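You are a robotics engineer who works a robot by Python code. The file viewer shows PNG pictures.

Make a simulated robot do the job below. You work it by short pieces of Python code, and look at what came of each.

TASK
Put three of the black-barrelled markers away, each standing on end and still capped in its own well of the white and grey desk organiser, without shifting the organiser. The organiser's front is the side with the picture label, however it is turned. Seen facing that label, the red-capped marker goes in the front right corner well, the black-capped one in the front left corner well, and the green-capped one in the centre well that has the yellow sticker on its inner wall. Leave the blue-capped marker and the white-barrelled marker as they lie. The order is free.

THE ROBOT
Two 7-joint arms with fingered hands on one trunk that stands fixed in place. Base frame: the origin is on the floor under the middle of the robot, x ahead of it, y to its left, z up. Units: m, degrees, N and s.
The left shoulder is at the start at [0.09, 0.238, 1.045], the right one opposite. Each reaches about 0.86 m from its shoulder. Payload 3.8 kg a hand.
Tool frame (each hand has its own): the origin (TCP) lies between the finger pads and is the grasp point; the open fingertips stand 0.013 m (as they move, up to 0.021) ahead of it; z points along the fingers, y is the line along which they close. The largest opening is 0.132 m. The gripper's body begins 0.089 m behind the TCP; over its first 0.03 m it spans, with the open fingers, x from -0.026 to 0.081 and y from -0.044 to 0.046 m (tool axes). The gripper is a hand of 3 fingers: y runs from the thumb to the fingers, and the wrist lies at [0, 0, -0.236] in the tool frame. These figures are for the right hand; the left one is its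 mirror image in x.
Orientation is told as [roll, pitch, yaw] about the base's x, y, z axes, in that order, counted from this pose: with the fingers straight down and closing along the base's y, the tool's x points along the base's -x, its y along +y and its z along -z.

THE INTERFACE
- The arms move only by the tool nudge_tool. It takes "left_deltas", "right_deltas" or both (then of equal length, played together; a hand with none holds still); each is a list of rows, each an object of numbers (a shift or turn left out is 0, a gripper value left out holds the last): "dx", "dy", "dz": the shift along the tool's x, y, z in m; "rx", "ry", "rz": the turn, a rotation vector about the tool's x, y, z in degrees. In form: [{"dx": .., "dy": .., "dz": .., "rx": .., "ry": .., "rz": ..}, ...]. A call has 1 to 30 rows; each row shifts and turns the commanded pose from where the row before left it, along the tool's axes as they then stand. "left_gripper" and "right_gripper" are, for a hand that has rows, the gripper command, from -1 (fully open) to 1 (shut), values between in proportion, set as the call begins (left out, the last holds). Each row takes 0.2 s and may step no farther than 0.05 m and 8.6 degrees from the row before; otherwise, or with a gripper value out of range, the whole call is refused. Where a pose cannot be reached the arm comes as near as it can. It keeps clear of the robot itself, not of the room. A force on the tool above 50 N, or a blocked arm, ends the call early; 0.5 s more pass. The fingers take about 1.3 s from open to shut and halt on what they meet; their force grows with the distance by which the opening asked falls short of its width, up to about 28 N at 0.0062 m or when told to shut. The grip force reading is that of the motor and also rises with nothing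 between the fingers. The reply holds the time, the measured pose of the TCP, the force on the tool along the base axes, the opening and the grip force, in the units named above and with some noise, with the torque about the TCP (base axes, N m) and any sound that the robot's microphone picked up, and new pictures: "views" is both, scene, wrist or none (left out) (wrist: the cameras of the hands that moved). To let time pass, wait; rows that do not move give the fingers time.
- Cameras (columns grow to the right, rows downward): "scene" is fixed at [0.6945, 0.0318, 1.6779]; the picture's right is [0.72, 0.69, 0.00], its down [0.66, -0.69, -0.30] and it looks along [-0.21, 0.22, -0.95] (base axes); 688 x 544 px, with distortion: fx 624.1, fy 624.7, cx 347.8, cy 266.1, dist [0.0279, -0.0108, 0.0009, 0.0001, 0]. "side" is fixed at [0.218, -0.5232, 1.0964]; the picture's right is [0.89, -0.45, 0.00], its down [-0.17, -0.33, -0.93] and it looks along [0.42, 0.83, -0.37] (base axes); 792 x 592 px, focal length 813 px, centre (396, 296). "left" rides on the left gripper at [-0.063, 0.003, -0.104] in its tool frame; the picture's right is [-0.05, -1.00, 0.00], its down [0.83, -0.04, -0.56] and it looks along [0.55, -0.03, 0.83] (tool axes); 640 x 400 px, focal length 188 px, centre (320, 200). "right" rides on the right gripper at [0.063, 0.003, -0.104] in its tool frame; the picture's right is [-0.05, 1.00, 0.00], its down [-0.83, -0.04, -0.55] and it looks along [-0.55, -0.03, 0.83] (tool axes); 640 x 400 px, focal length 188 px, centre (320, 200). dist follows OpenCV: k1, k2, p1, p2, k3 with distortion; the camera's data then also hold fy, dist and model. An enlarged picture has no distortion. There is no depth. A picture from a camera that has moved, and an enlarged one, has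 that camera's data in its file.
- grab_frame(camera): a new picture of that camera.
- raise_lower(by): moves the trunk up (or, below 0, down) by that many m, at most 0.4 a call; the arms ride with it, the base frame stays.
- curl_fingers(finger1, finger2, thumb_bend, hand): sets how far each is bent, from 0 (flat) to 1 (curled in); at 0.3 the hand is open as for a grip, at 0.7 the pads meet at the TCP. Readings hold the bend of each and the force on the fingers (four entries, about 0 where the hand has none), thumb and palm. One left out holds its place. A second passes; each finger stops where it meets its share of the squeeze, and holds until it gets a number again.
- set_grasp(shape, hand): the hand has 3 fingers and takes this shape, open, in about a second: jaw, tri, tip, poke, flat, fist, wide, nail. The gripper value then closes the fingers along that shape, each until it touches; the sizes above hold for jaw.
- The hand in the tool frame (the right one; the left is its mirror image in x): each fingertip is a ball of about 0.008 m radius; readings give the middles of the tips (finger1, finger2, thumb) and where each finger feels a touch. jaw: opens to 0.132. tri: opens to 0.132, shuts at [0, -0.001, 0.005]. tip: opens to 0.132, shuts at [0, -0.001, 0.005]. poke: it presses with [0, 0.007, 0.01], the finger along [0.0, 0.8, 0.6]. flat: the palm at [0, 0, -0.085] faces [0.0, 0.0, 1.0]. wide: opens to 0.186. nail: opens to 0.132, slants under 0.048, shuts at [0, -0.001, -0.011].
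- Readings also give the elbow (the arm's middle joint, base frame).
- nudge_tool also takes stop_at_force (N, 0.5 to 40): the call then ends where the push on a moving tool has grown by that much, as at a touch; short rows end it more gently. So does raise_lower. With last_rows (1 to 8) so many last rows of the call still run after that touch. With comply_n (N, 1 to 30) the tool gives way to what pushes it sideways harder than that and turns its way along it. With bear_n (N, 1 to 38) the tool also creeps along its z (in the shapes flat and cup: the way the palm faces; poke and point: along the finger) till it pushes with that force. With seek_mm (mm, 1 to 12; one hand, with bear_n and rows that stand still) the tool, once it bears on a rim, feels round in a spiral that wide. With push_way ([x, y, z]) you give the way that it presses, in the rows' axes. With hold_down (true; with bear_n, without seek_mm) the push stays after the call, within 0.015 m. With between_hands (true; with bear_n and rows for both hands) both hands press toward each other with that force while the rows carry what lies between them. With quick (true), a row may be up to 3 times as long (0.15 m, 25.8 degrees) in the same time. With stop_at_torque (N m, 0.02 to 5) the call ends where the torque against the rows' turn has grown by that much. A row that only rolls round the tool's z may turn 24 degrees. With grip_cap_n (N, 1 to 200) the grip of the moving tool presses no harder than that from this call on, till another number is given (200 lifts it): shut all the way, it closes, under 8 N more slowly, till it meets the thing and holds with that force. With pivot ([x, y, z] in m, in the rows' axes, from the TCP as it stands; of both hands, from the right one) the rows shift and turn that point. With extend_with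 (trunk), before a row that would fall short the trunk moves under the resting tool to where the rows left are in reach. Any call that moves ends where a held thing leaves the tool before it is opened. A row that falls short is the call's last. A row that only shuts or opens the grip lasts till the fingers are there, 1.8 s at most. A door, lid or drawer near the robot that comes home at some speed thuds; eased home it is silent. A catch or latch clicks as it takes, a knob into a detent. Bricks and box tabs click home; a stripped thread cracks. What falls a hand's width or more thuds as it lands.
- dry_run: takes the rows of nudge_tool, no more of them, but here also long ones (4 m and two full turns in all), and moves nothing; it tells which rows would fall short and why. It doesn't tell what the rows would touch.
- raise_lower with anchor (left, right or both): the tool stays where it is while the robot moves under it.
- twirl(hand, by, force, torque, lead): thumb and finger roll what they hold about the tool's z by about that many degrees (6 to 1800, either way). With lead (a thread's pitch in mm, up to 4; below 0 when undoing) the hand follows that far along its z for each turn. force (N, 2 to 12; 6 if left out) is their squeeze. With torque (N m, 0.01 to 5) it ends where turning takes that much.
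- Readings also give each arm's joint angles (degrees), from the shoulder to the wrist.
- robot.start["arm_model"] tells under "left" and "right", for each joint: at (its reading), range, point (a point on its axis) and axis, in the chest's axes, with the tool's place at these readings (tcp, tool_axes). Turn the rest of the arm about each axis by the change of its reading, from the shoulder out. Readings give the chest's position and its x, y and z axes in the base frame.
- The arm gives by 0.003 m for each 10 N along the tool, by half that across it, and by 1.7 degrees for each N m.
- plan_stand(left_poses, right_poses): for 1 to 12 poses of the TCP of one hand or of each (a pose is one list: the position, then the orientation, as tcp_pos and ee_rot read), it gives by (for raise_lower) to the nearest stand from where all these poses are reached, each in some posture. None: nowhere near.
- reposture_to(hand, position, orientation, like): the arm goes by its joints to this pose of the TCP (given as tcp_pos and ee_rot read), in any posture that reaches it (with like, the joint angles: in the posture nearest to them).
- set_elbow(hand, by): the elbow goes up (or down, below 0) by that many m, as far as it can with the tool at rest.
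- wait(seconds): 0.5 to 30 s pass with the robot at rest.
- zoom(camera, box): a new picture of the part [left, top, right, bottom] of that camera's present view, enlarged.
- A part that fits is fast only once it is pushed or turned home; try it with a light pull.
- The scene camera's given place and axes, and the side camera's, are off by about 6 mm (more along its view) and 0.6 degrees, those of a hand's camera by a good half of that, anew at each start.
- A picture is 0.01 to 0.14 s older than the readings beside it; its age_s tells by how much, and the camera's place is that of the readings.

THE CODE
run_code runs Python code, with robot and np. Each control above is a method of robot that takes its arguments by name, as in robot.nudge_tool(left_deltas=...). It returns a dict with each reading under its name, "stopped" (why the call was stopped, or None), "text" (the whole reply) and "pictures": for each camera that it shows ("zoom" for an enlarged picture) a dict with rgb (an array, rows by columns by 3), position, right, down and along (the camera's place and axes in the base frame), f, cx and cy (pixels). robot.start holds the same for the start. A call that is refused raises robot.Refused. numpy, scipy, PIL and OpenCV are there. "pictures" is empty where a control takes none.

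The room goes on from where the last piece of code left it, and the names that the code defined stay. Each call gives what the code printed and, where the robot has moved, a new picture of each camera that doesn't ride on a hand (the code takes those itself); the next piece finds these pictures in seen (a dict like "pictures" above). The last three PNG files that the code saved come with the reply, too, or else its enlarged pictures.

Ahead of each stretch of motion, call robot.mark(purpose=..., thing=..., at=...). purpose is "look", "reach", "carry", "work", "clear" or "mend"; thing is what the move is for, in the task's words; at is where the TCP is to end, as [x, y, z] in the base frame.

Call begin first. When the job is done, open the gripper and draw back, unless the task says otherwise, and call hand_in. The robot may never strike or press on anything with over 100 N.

Request:
begin()

```text
The code runs in /workdir/runs/start0.
time_s: 0.0
left_tcp_pos: [0.3788, 0.3375, 1.0151]
left_ee_rot: [0.0, 0.1, 0.1]
left_force: [-0.3, -0.1, 0.0]
left_wrist_torque: [0.06, -0.02, 0.01]
left_gripper_width: 0.1319
left_gripper_force: 0.1
left_shape: jaw
left_bend: [0.3, 0.3, 0.3]
left_finger forces: [0.0, 0.1, 0.1, 0.0, 0.1, 0.1]
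left_fingertips: [[-0.0122, 0.0734, 0.0059], [0.0115, 0.0743, 0.0053], [-0.0003, -0.0747, 0.0039]]
left_joint angles: [83.4, 97.6, -16.4, 118.4, -63.0, 115.2, -36.2]
left_elbow: [0.2019, 0.5327, 1.1123]
right_tcp_pos: [0.5053, -0.0462, 0.9895]
right_ee_rot: [0.0, 0.1, -0.1]
right_force: [-0.5, 0.2, -0.3]
right_wrist_torque: [-0.05, 0.0, 0.02]
right_gripper_width: 0.1321
right_gripper_force: 0.0
right_shape: jaw
right_bend: [0.3, 0.3, 0.3]
right_finger forces: [0.1, 0.1, 0.0, 0.0, 0.0, 0.0]
right_fingertips: [[0.012, 0.0742, 0.0047], [-0.0116, 0.0735, 0.0046], [0.0, -0.0755, 0.004]]
right_joint angles: [118.7, 42.5, -50.6, 89.3, 95.3, -115.2, -14.6]
right_elbow: [0.4092, -0.2981, 1.0983]
trunk travel left (down, up): [-0.35, 0.132]
chest position: [0.0451, -0.0005, 1.0494]
chest axes: [[0.874, 0.0003, -0.4859], [-0.0004, 1.0, 0.0], [0.4859, 0.0002, 0.874]]
at 0 s; pictures: scene, side
```

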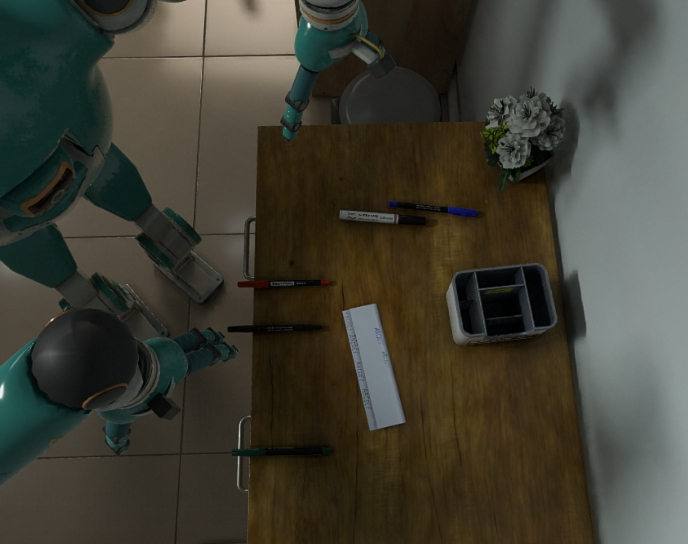

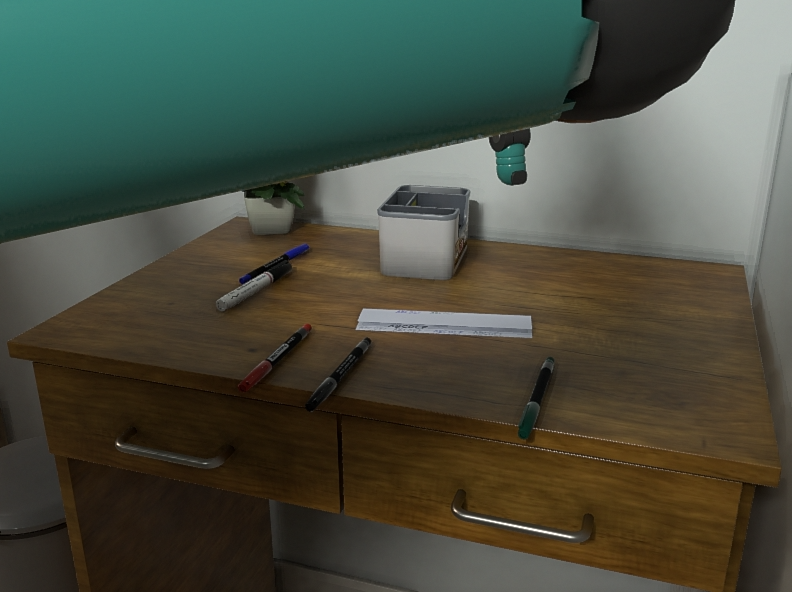

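```python
import json
from PIL import Image
print(robot.start.keys())
print({k:(v if k not in('pictures','text') else None) for k,v in robot.start.items()})
for c,p in robot.start['pictures'].items():
    print(c,{k:v for k,v in p.items() if k!='rgb'})
Z={}
def zm(name,cam,box,save=True,gain=1):
    r=robot.zoom(camera=cam,box=box)
    p=r['pictures']['zoom']; Z[name]=p
    im=p['rgb']
    if gain!=1: im=(255*(im/255.)**(1/gain)).astype(np.uint8)
    if save: Image.fromarray(im).save(name+'.png')
    print(name,im.shape,{k:v for k,v in p.items() if k!='rgb'})
    return p
zm('org_top','scene',[435,245,570,360],gain=1.6)
zm('org_side','side',[360,170,500,290],gain=1.4)
zm('pens_top','scene',[215,265,355,355],gain=1.6)
```

```text
dict_keys(['stopped', 'text', 'time_s', 'left_tcp_pos', 'left_ee_rot', 'left_force', 'left_wrist_torque', 'left_gripper_width', 'left_gripper_force', 'left_shape', 'left_bend', 'left_finger forces', 'left_fingertips', 'left_joint angles', 'left_elbow', 'right_tcp_pos', 'right_ee_rot', 'right_force', 'right_wrist_torque', 'right_gripper_width', 'right_gripper_force', 'right_shape', 'right_bend', 'right_finger forces', 'right_fingertips', 'right_joint angles', 'right_elbow', 'trunk travel left (down, up)', 'chest position', 'chest axes', 'pictures', 'arm_model'])
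{'stopped': None, 'text': None, 'time_s': 0.0, 'left_tcp_pos': [0.3788, 0.3375, 1.0151], 'left_ee_rot': [0.0, 0.1, 0.1], 'left_force': [-0.3, -0.1, 0.0], 'left_wrist_torque': [0.06, -0.02, 0.01], 'left_gripper_width': 0.1319, 'left_gripper_force': 0.1, 'left_shape': 'jaw', 'left_bend': [0.3, 0.3, 0.3], 'left_finger forces': [0.0, 0.1, 0.1, 0.0, 0.1, 0.1], 'left_fingertips': [[-0.0122, 0.0734, 0.0059], [0.0115, 0.0743, 0.0053], [-0.0003, -0.0747, 0.0039]], 'left_joint angles': [83.4, 97.6, -16.4, 118.4, -63.0, 115.2, -36.2], 'left_elbow': [0.2019, 0.5327, 1.1123], 'right_tcp_pos': [0.5053, -0.0462, 0.9895], 'right_ee_rot': [0.0, 0.1, -0.1], 'right_force': [-0.5, 0.2, -0.3], 'right_wrist_torque': [-0.05, 0.0, 0.02], 'right_gripper_width': 0.1321, 'right_gripper_force': 0.0, 'right_shape': 'jaw', 'right_bend': [0.3, 0.3, 0.3], 'right_finger forces': [0.1, 0.1, 0.0, 0.0, 0.0, 0.0], 'right_fingertips': [[0.012, 0.0742, 0.0047], [-0.0116, 0.0735, 0.0046], [0.0, -0.0755, 0.004]], 'right_joint angles': [118.7, 42.5, -50.6, 89.3, 95.3, -115.2, -14.6], 'right_elbow': [0.4092, -0.2981, 1.0983], 'trunk travel left (down, up)': [-0.35, 0.132], 'chest position': [0.0451, -0.0005, 1.0494], 'chest axes': [[0.874, 0.0003, -0.4859], [-0.0004, 1.0, 0.0], [0.4859, 0.0002, 0.874]], 'pictures': None, 'arm_model': {'left': {'at': [83.44, 97.64, -16.38, 118.41, -63.01, 115.16, -36.2], 'range': [[-66.0, 170.0], [-23.0, 147.0], [-147.0, 147.0], [2.0, 144.0], [-164.0, 164.0], [-115.0, 115.0], [-172.0, 172.0]], 'point': [[0.02, 0.1739, 0.0], [0.0403, 0.2376, 0.0173], [0.0562, 0.3292, 0.0437], [0.1048, 0.5337, 0.131], [0.1394, 0.4844, 0.2105], [0.1922, 0.3368, 0.3384], [0.219, 0.3368, 0.2903]], 'axis': [[0.0, -0.9553, -0.2955], [0.1143, -0.2936, 0.9491], [-0.1649, -0.9477, -0.2733], [0.9077, -0.0373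, -0.418], [-0.2611, 0.7297, -0.632], [0.7048, 0.5915, 0.3918], [-0.4861, 0.0003, 0.8739]], 'slides': [False, False, False, False, False, False, False], 'tcp': [0.3071, 0.3367, 0.1318], 'tool_axes': [[-0.8739, -0.001, -0.4861], [-0.0007, 1.0, -0.0008], [0.4861, -0.0003, -0.8739]]}, 'right': {'at': [118.73, 42.47, -50.59, 89.31, 95.3, -115.17, -14.57], 'range': [[-66.0, 170.0], [-23.0, 147.0], [-147.0, 147.0], [2.0, 144.0], [-164.0, 164.0], [-115.0, 115.0], [-172.0, 172.0]], 'point': [[0.02, -0.1739, 0.0], [0.0379, -0.234, 0.0289], [0.1146, -0.261, 0.0812], [0.2931, -0.2981, 0.2175], [0.3159, -0.2233, 0.2794], [0.3146, -0.0462, 0.3772], [0.3413, -0.0462, 0.3291]], 'axis': [[0.0, -0.9553, 0.2955], [0.4807, -0.2591, -0.8377], [0.7929, -0.2795, 0.5415], [-0.6092, -0.3867, 0.6924], [-0.0063, 0.8754, 0.4834], [0.8459, -0.2532, 0.4694], [0.4854, 0.0005, -0.8743]], 'slides': [False, False, False, False, False, False, False], 'tcp': [0.4294, -0.0461, 0.1706], 'tool_axes': [[-0.8743, 0.0017, -0.4854], [0.0013, 1.0, 0.0012], [0.4854, 0.0005, -0.8743]]}}}
scene {'position': array([0.6945, 0.0318, 1.6779]), 'right': array([0.72 , 0.694, 0.   ]), 'down': array([ 0.662 , -0.6868, -0.3001]), 'along': array([-0.2083,  0.2161, -0.9539]), 'f': 624.1, 'cx': 347.8, 'cy': 266.1, 'fy': 624.7, 'dist': array([ 0.0279, -0.0108,  0.0009,  0.0001,  0.    ]), 'model': 'radial', 'age_s': 0.02}
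right {'position': array([ 0.442 , -0.0428,  1.0931]), 'right': array([ 5.270e-02,  9.986e-01, -8.000e-04]), 'down': array([ 0.8311, -0.0434,  0.5544]), 'along': array([ 0.5536, -0.0299, -0.8323]), 'f': 187.6, 'cx': 320.0, 'cy': 200.0, 'age_s': 0.021}
left {'position': array([0.4422, 0.3399, 1.1185]), 'right': array([ 5.270e-02, -9.986e-01,  2.000e-04]), 'down': array([-0.831 , -0.0438,  0.5546]), 'along': array([-0.5538, -0.0295, -0.8321]), 'f': 187.6, 'cx': 320.0, 'cy': 200.0, 'age_s': 0.038}
side {'position': array([ 0.218 , -0.5232,  1.0964]), 'right': array([ 0.8941, -0.4479,  0.    ]), 'down': array([-0.1673, -0.3339, -0.9277]), 'along': array([ 0.4155,  0.8294, -0.3734]), 'f': 813.3, 'cx': 396.0, 'cy': 296.0, 'age_s': 0.036}
org_top (541, 688, 3) {'position': array([0.6945, 0.0318, 1.6779]), 'right': array([0.72 , 0.694, 0.   ]), 'down': array([ 0.662 , -0.6868, -0.3001]), 'along': array([-0.2083,  0.2161, -0.9539]), 'f': 2945.7, 'cx': -384.2, 'cy': 99.4, 'age_s': 0.02}
org_side (592, 792, 3) {'position': array([ 0.218 , -0.5232,  1.0964]), 'right': array([ 0.8941, -0.4479,  0.    ]), 'down': array([-0.1673, -0.3339, -0.9277]), 'along': array([ 0.4155,  0.8294, -0.3734]), 'f': 4012.0, 'cx': 228.3, 'cy': 621.6, 'age_s': 0.036}
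pens_top (541, 688, 3) {'position': array([0.6945, 0.0318, 1.6779]), 'right': array([0.72 , 0.694, 0.   ]), 'down': array([ 0.662 , -0.6868, -0.3001]), 'along': array([-0.2083,  0.2161, -0.9539]), 'f': 3071.9, 'cx': 652.6, 'cy': 55.0, 'age_s': 0.02}
at 0 s; pictures: org_top.png, org_side.png, pens_top.png
```

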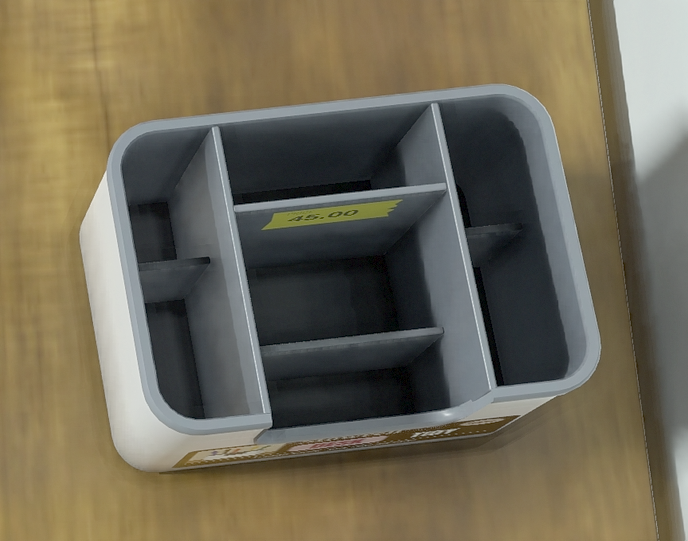

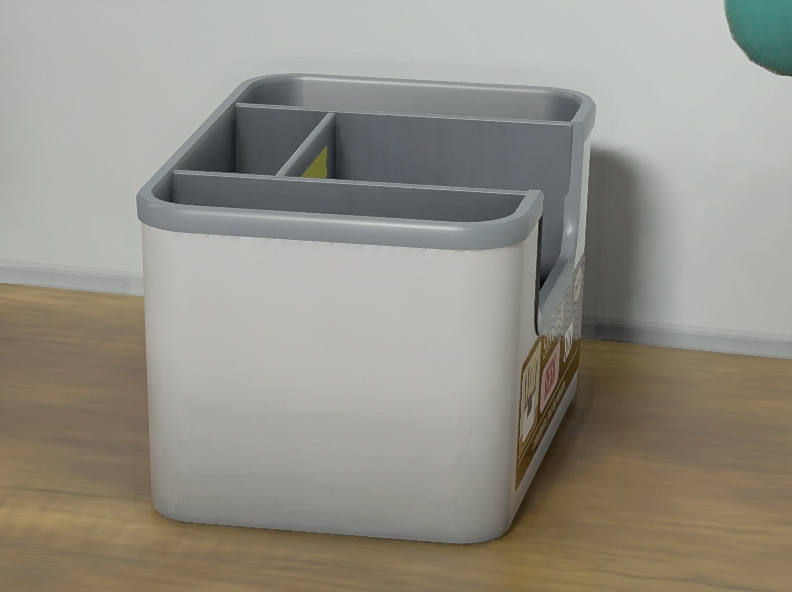

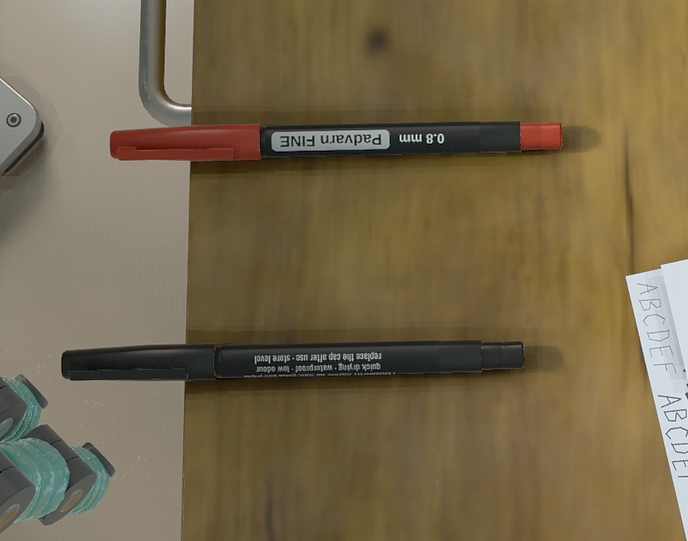

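```python
zm('green_top','scene',[215,405,355,495],gain=1.6)
zm('pens_side','side',[220,305,390,425],gain=1.6)
zm('green_side','side',[460,335,610,455],gain=1.6)
```

```text
green_top (541, 688, 3) {'position': array([0.6945, 0.0318, 1.6779]), 'right': array([0.72 , 0.694, 0.   ]), 'down': array([ 0.662 , -0.6868, -0.3001]), 'along': array([-0.2083,  0.2161, -0.9539]), 'f': 3075.5, 'cx': 652.6, 'cy': -631.1, 'age_s': 0.02}
pens_side (592, 792, 3) {'position': array([ 0.218 , -0.5232,  1.0964]), 'right': array([ 0.8941, -0.4479,  0.    ]), 'down': array([-0.1673, -0.3339, -0.9277]), 'along': array([ 0.4155,  0.8294, -0.3734]), 'f': 3788.8, 'cx': 820.0, 'cy': -25.5, 'age_s': 0.036}
green_side (592, 792, 3) {'position': array([ 0.218 , -0.5232,  1.0964]), 'right': array([ 0.8941, -0.4479,  0.    ]), 'down': array([-0.1673, -0.3339, -0.9277]), 'along': array([ 0.4155,  0.8294, -0.3734]), 'f': 4012.0, 'cx': -289.7, 'cy': -192.4, 'age_s': 0.036}
at 0 s; pictures: green_top.png, pens_side.png, green_side.png
```

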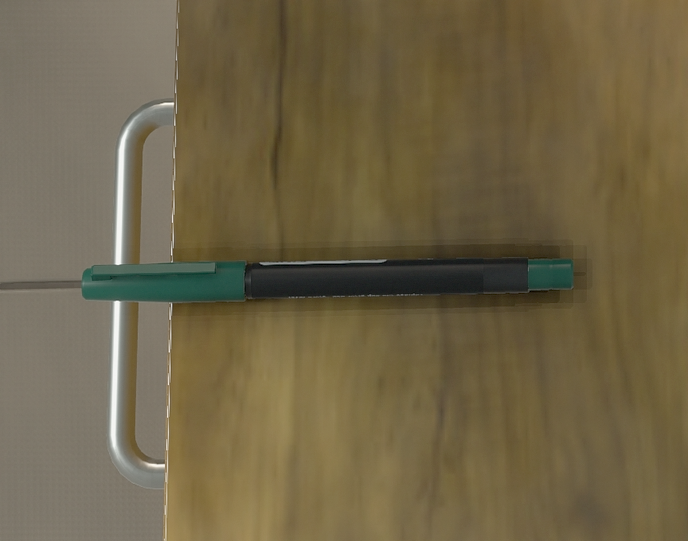

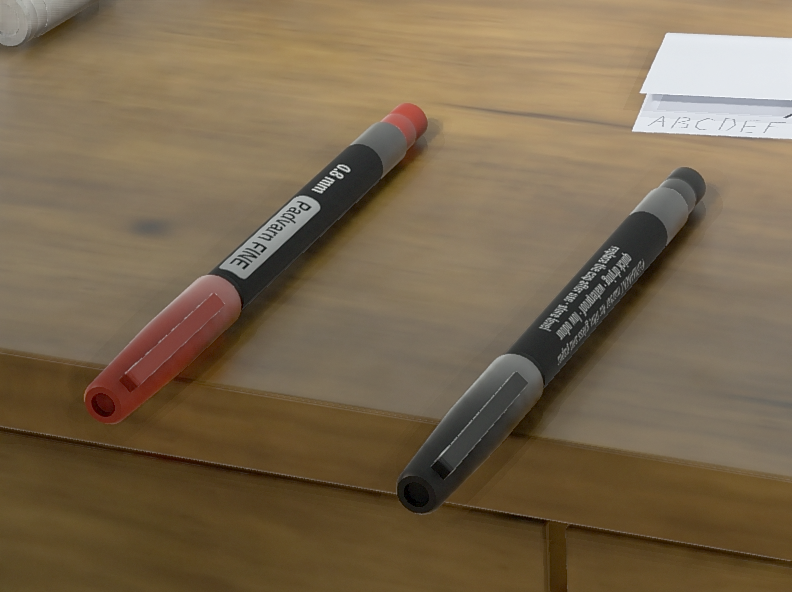

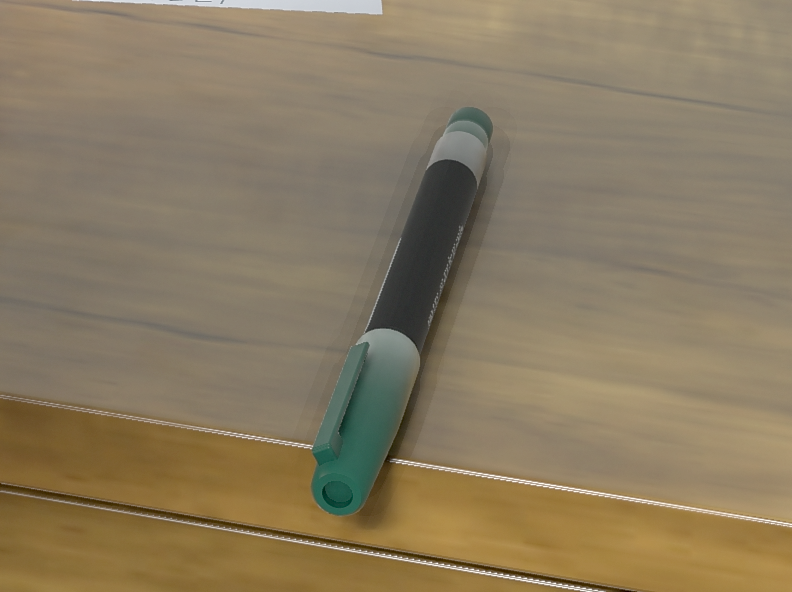

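```python
def gf(cam,name=None,gain=1.4,scale=2):
    r=robot.grab_frame(camera=cam); p=r['pictures'][cam]; name=name or cam
    Z[name]=p
    im=(255*(p['rgb']/255.)**(1/gain)).astype(np.uint8)
    Image.fromarray(im).resize((im.shape[1]*scale,im.shape[0]*scale),Image.LANCZOS).save(name+'.png')
    return p
gf('left','left0');gf('right','right0');gf('scene','scene0',gain=1.6)
```

```text
at 0 s; pictures: left0.png, right0.png, scene0.png
```

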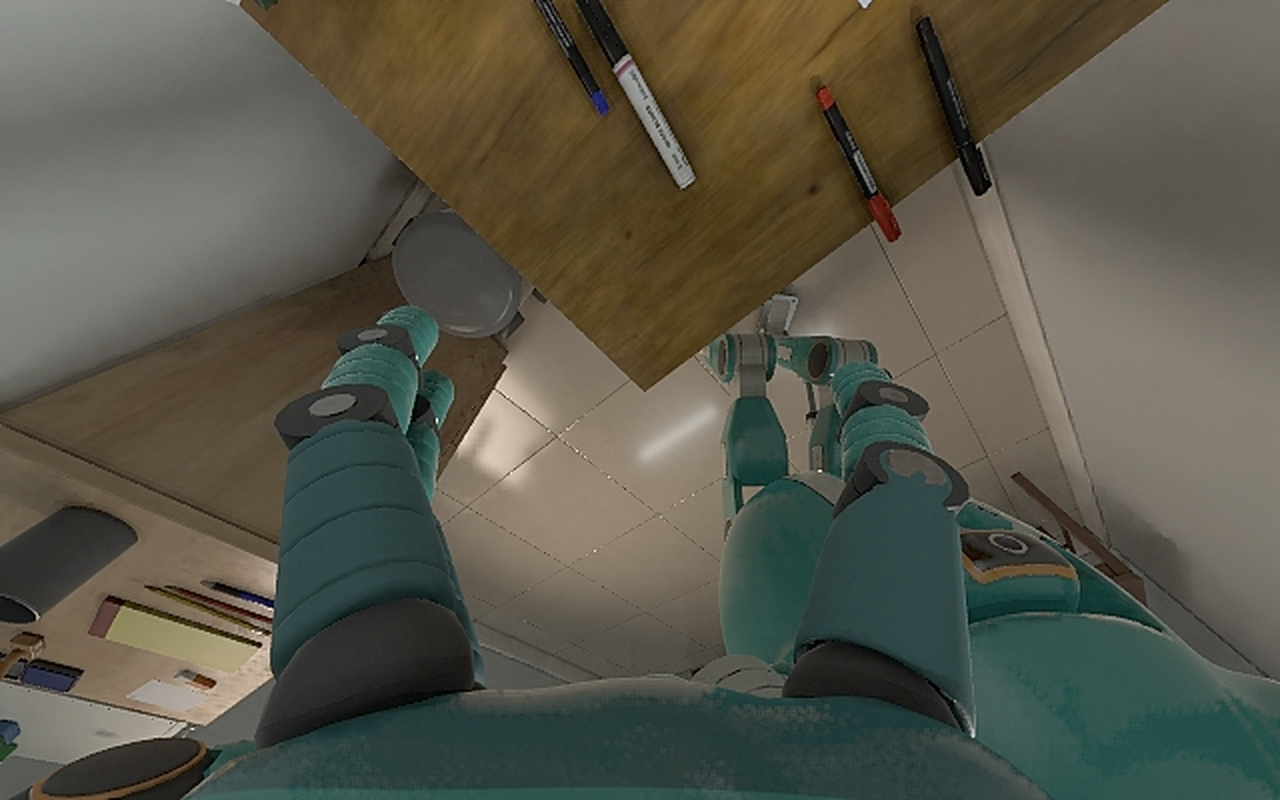

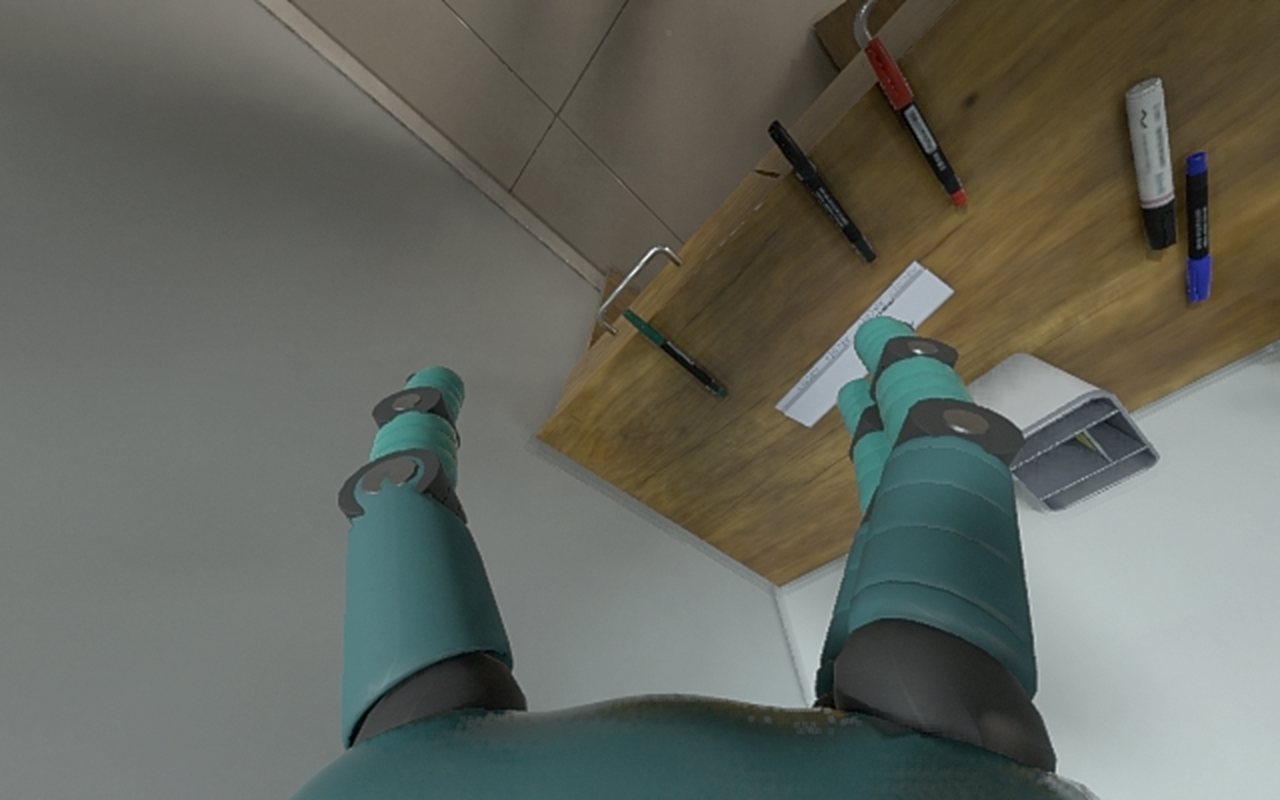

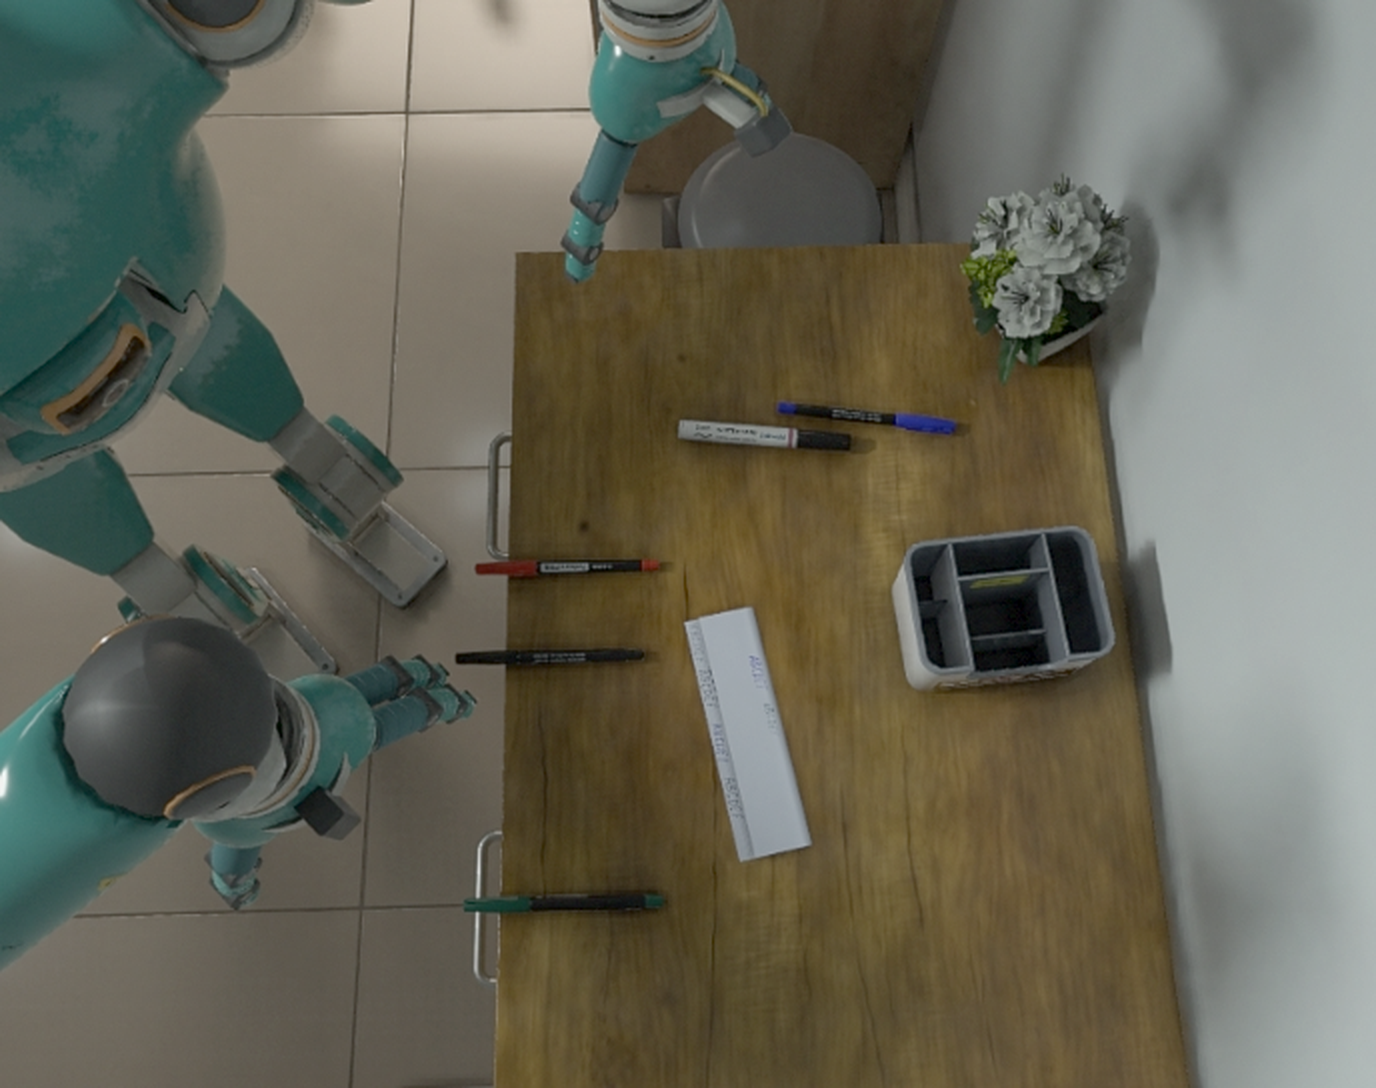

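```python
zm('r_pens','right',[365,10,505,140],gain=1.5)
zm('r_org','right',[475,165,595,265],gain=1.5)
zm('l_pens','left',[385,0,525,130],gain=1.5)
```

```text
r_pens (400, 640, 3) {'position': array([ 0.442 , -0.0428,  1.0931]), 'right': array([ 5.270e-02,  9.986e-01, -8.000e-04]), 'down': array([ 0.8311, -0.0434,  0.5544]), 'along': array([ 0.5536, -0.0299, -0.8323]), 'f': 577.2, 'cx': -33.8, 'cy': 584.6, 'age_s': 0.021}
r_org (400, 640, 3) {'position': array([ 0.442 , -0.0428,  1.0931]), 'right': array([ 5.270e-02,  9.986e-01, -8.000e-04]), 'down': array([ 0.8311, -0.0434,  0.5544]), 'along': array([ 0.5536, -0.0299, -0.8323]), 'f': 750.3, 'cx': -540.0, 'cy': 140.0, 'age_s': 0.021}
l_pens (400, 640, 3) {'position': array([0.4422, 0.3399, 1.1185]), 'right': array([ 5.270e-02, -9.986e-01,  2.000e-04]), 'down': array([-0.831 , -0.0438,  0.5546]), 'along': array([-0.5538, -0.0295, -0.8321]), 'f': 577.2, 'cx': -95.4, 'cy': 615.4, 'age_s': 0.038}
at 0 s; pictures: r_pens.png, r_org.png, l_pens.png
```

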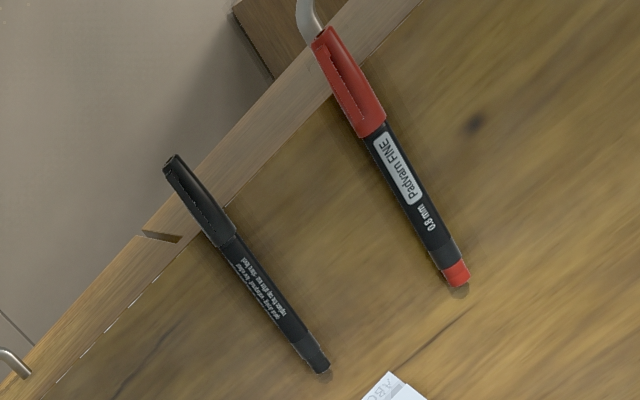

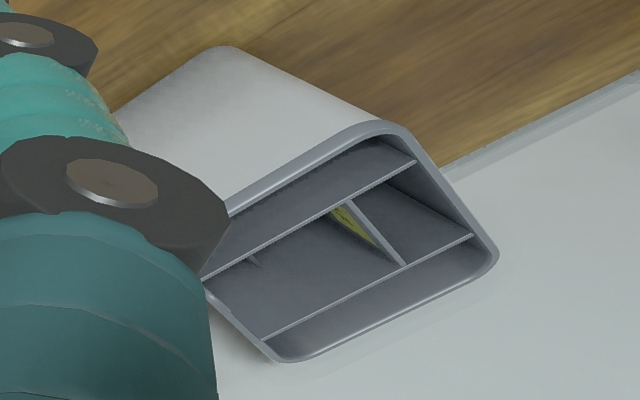

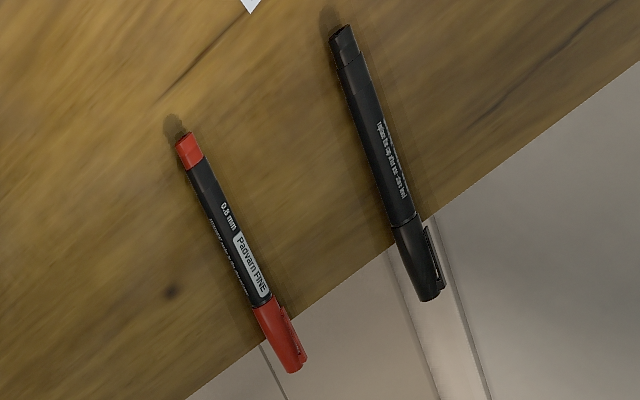

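```python
import cv2
def ray(p,uv):
    if isinstance(p,str): p=Z[p]
    u,v=uv
    x=(u-p['cx'])/p['f']; y=(v-p['cy'])/p.get('fy',p['f'])
    if 'dist' in p:
        K=np.array([[p['f'],0,p['cx']],[0,p['fy'],p['cy']],[0,0,1.]])
        x,y=cv2.undistortPoints(np.array([[[u,v]]],float),K,np.array(p['dist']))[0,0]
    d=np.array(p['right'])*x+np.array(p['down'])*y+np.array(p['along'])
    return np.array(p['position']),d/np.linalg.norm(d)
def tri(obs):
    A=np.zeros((3,3));b=np.zeros(3);rs=[]
    for p,uv in obs:
        o,d=ray(p,uv);M=np.eye(3)-np.outer(d,d);A+=M;b+=M@o;rs.append((o,M))
    X=np.linalg.solve(A,b)
    return X,[round(float(np.linalg.norm(M@(X-o)))*1000,1) for o,M in rs]
def onz(p,uv,z):
    o,d=ray(p,uv);return o+d*(z-o[2])/d[2]
def proj(p,X):
    if isinstance(p,str): p=Z[p]
    d=np.array(X)-p['position']; zc=d@p['along']
    return np.array([p['cx']+p['f']*(d@p['right'])/zc,p['cy']+p.get('fy',p['f'])*(d@p['down'])/zc])
np.set_printoptions(precision=4,suppress=True,linewidth=160)
OBS={
'red_cap':[('pens_top',(111,144)),('pens_side',(101,404)),('r_pens',(321,35)),('l_pens',(297,369))],
'red_tail':[('pens_top',(563,136)),('pens_side',(411,119)),('r_pens',(460,280)),('l_pens',(184,137))],
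'blk_cap':[('pens_top',(62,365)),('pens_side',(415,494)),('r_pens',(170,162)),('l_pens',(431,297))],
'blk_tail':[('pens_top',(524,354)),('pens_side',(688,184)),('r_pens',(323,369)),('l_pens',(338,30))],
'grn_cap':[('green_top',(82,284)),('green_side',(337,492)),('right0',(313,156.5))],
'grn_tail':[('green_top',(573,273)),('green_side',(471,126)),('right0',(362,197.5))],
'o1':[('org_top',(216,128)),('org_side',(175,172)),('r_org',(416,161))],
'o2':[('org_top',(435,104)),('org_side',(237,104)),('r_org',(473,235))],
'o3':[('org_top',(236,209)),('org_side',(279,176)),('r_org',(348,200))],
'o4':[('org_top',(446,187)),('org_side',(333,114)),('r_org',(404,266))],
'o5':[('org_top',(268,415)),('org_side',(530,192))],
'o6':[('org_top',(495,389)),('org_side',(573,124)),('r_org',(263,341))],
}
for k,o in OBS.items():
    print(k,*tri(o), tri(o[:2]))
```

```text
red_cap [0.3874 0.107  0.7537] [5.5, 6.4, 6.7, 2.2] (array([0.3853, 0.105 , 0.7508]), [4.9, 4.9])
red_tail [0.4875 0.2065 0.7535] [5.0, 6.0, 5.6, 1.2] (array([0.4859, 0.2055, 0.7499]), [4.5, 4.5])
blk_cap [0.4283 0.0488 0.7534] [5.4, 6.0, 6.6, 2.5] (array([0.4264, 0.0466, 0.7508]), [4.8, 4.8])
blk_tail [0.5284 0.1487 0.7533] [4.5, 5.7, 5.8, 1.2] (array([0.5267, 0.1474, 0.75  ]), [4.1, 4.1])
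grn_cap [ 0.5655 -0.0667  0.7513] [5.4, 4.7, 5.3] (array([ 0.5627, -0.0698,  0.7513]), [3.9, 3.9])
grn_tail [0.6646 0.0327 0.7514] [4.4, 3.7, 4.0] (array([0.6632, 0.0305, 0.7503]), [3.3, 3.3])
o1 [0.6431 0.3459 0.8311] [4.2, 5.3, 5.3] (array([0.6424, 0.3459, 0.8268]), [3.5, 3.5])
o2 [0.6859 0.3969 0.8317] [3.9, 5.3, 5.3] (array([0.6854, 0.3974, 0.8272]), [3.3, 3.3])
o3 [0.6639 0.3307 0.8309] [4.0, 4.8, 4.8] (array([0.6634, 0.3305, 0.8271]), [3.3, 3.3])
o4 [0.7048 0.3793 0.831 ] [3.8, 5.1, 5.2] (array([0.7045, 0.3797, 0.8265]), [3.2, 3.2])
o5 [0.7108 0.2891 0.8276] [3.2, 3.2] (array([0.7108, 0.2891, 0.8276]), [3.2, 3.2])
o6 [0.7542 0.3413 0.8313] [3.7, 4.6, 4.9] (array([0.7542, 0.3412, 0.8272]), [2.9, 2.9])
at 0 s; pictures: none, as the robot has not moved
```

```python
from scipy.spatial.transform import Rotation as Rot, Slerp
R0=np.diag([-1.,1,-1])
def Rof(rpy): return Rot.from_euler('xyz',rpy,degrees=True).as_matrix()@R0
def rpyof(R): return Rot.from_matrix(R@R0.T).as_euler('xyz',degrees=True)
S=robot.start
def tips(r,h): 
    return np.array(r[h+'_tcp_pos'])+np.array(r[h+'_fingertips'])@Rof(r[h+'_ee_rot']).T
from PIL import ImageDraw
def show(name,pts=(),lines=(),gain=1.5,scale=1,out=None,cam=None,rad=None):
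    p=Z[name]; c=cam or p
    im=Image.fromarray((255*(p['rgb']/255.)**(1/gain)).astype(np.uint8))
    im=im.resize((im.width*scale,im.height*scale),Image.LANCZOS); d=ImageDraw.Draw(im)
    for X in pts:
        u,v=proj(c,X)*scale
        d.line([u-4,v,u+4,v],fill=(255,0,255));d.line([u,v-4,u,v+4],fill=(255,0,255))
        if rad:
            rr=rad*c['f']/((np.array(X)-c['position'])@c['along'])*scale
            d.ellipse([u-rr,v-rr,u+rr,v+rr],outline=(255,255,0))
    for L in lines:
        d.line([tuple(proj(c,X)*scale) for X in L],fill=(0,255,0))
    im.save((out or name)+'.png')
zm('rt_side','side',[450,110,582,209],save=False); show('rt_side',tips(S,'right'),rad=0.008)
zm('rt_scene','scene',[90,310,270,470],save=False); show('rt_scene',tips(S,'right'),rad=0.008)
zm('lt_scene','scene',[240,70,355,160],save=False); show('lt_scene',tips(S,'left'),rad=0.008)
```

```text
rt_side (592, 792, 3) {'position': array([ 0.218 , -0.5232,  1.0964]), 'right': array([ 0.8941, -0.4479,  0.    ]), 'down': array([-0.1673, -0.3339, -0.9277]), 'along': array([ 0.4155,  0.8294, -0.3734]), 'f': 4863.1, 'cx': -321.6, 'cy': 1112.2, 'age_s': 0.036}
rt_scene (541, 688, 3) {'position': array([0.6945, 0.0318, 1.6779]), 'right': array([0.72 , 0.694, 0.   ]), 'down': array([ 0.662 , -0.6868, -0.3001]), 'along': array([-0.2083,  0.2161, -0.9539]), 'f': 2120.2, 'cx': 911.5, 'cy': -148.0, 'age_s': 0.02}
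lt_scene (541, 688, 3) {'position': array([0.6945, 0.0318, 1.6779]), 'right': array([0.72 , 0.694, 0.   ]), 'down': array([ 0.662 , -0.6868, -0.3001]), 'along': array([-0.2083,  0.2161, -0.9539]), 'f': 3740.2, 'cx': 645.0, 'cy': 1174.2, 'age_s': 0.02}
at 0 s; pictures: rt_side.png, rt_scene.png, lt_scene.png
```

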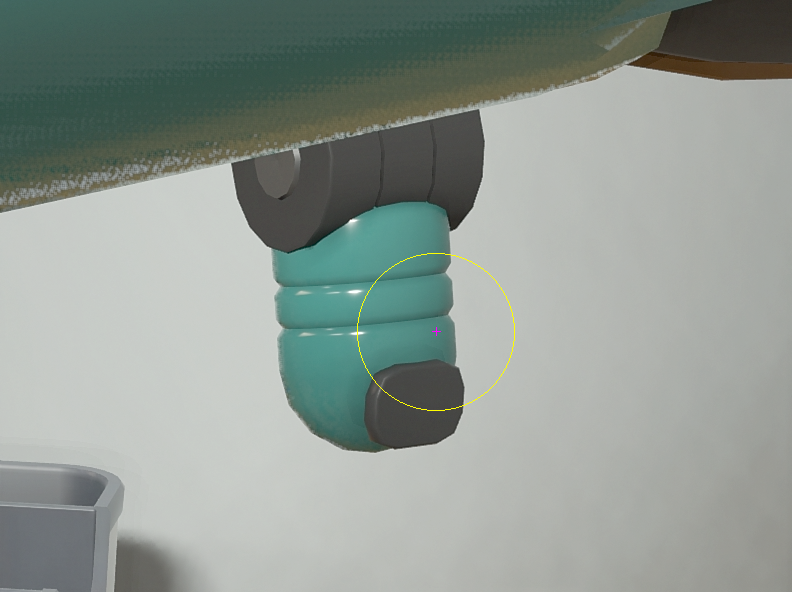

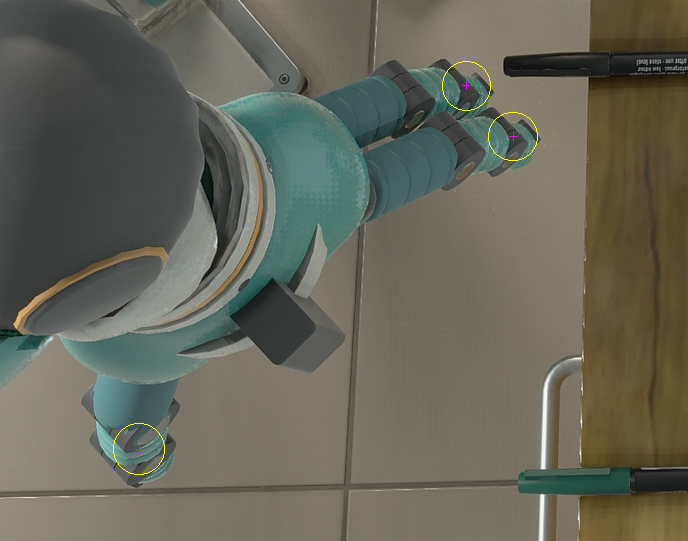

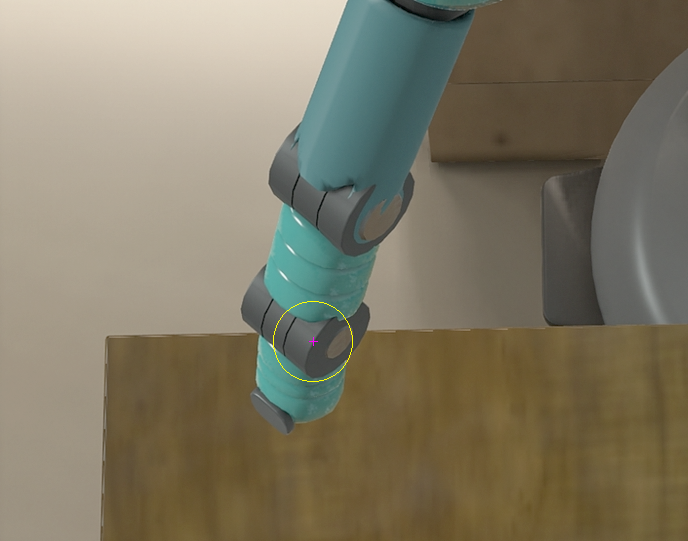

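```python
zm('rt_scene2','scene',[170,300,285,390],save=False); show('rt_scene2',tips(S,'right'),rad=0.0085,scale=2)
zm('lt_left','left',[170,130,470,240],save=False); show('lt_left',tips(S,'left'),rad=0.0085,scale=2)
zm('rt_right','right',[180,130,480,240],save=False); show('rt_right',tips(S,'right'),rad=0.0085,scale=2)
```

```text
rt_scene2 (541, 688, 3) {'position': array([0.6945, 0.0318, 1.6779]), 'right': array([0.72 , 0.694, 0.   ]), 'down': array([ 0.662 , -0.6868, -0.3001]), 'along': array([-0.2083,  0.2161, -0.9539]), 'f': 3745.5, 'cx': 1064.4, 'cy': -201.6, 'age_s': 0.02}
lt_left (400, 640, 3) {'position': array([0.4422, 0.3399, 1.1185]), 'right': array([ 0.0527, -0.9986,  0.0002]), 'down': array([-0.831 , -0.0438,  0.5546]), 'along': array([-0.5538, -0.0295, -0.8321]), 'f': 400.2, 'cx': 320.0, 'cy': 232.0, 'age_s': 0.038}
rt_right (400, 640, 3) {'position': array([ 0.442 , -0.0428,  1.0931]), 'right': array([ 0.0527,  0.9986, -0.0008]), 'down': array([ 0.8311, -0.0434,  0.5544]), 'along': array([ 0.5536, -0.0299, -0.8323]), 'f': 400.2, 'cx': 298.7, 'cy': 232.0, 'age_s': 0.021}
at 0 s; pictures: rt_scene2.png, lt_left.png, rt_right.png
```

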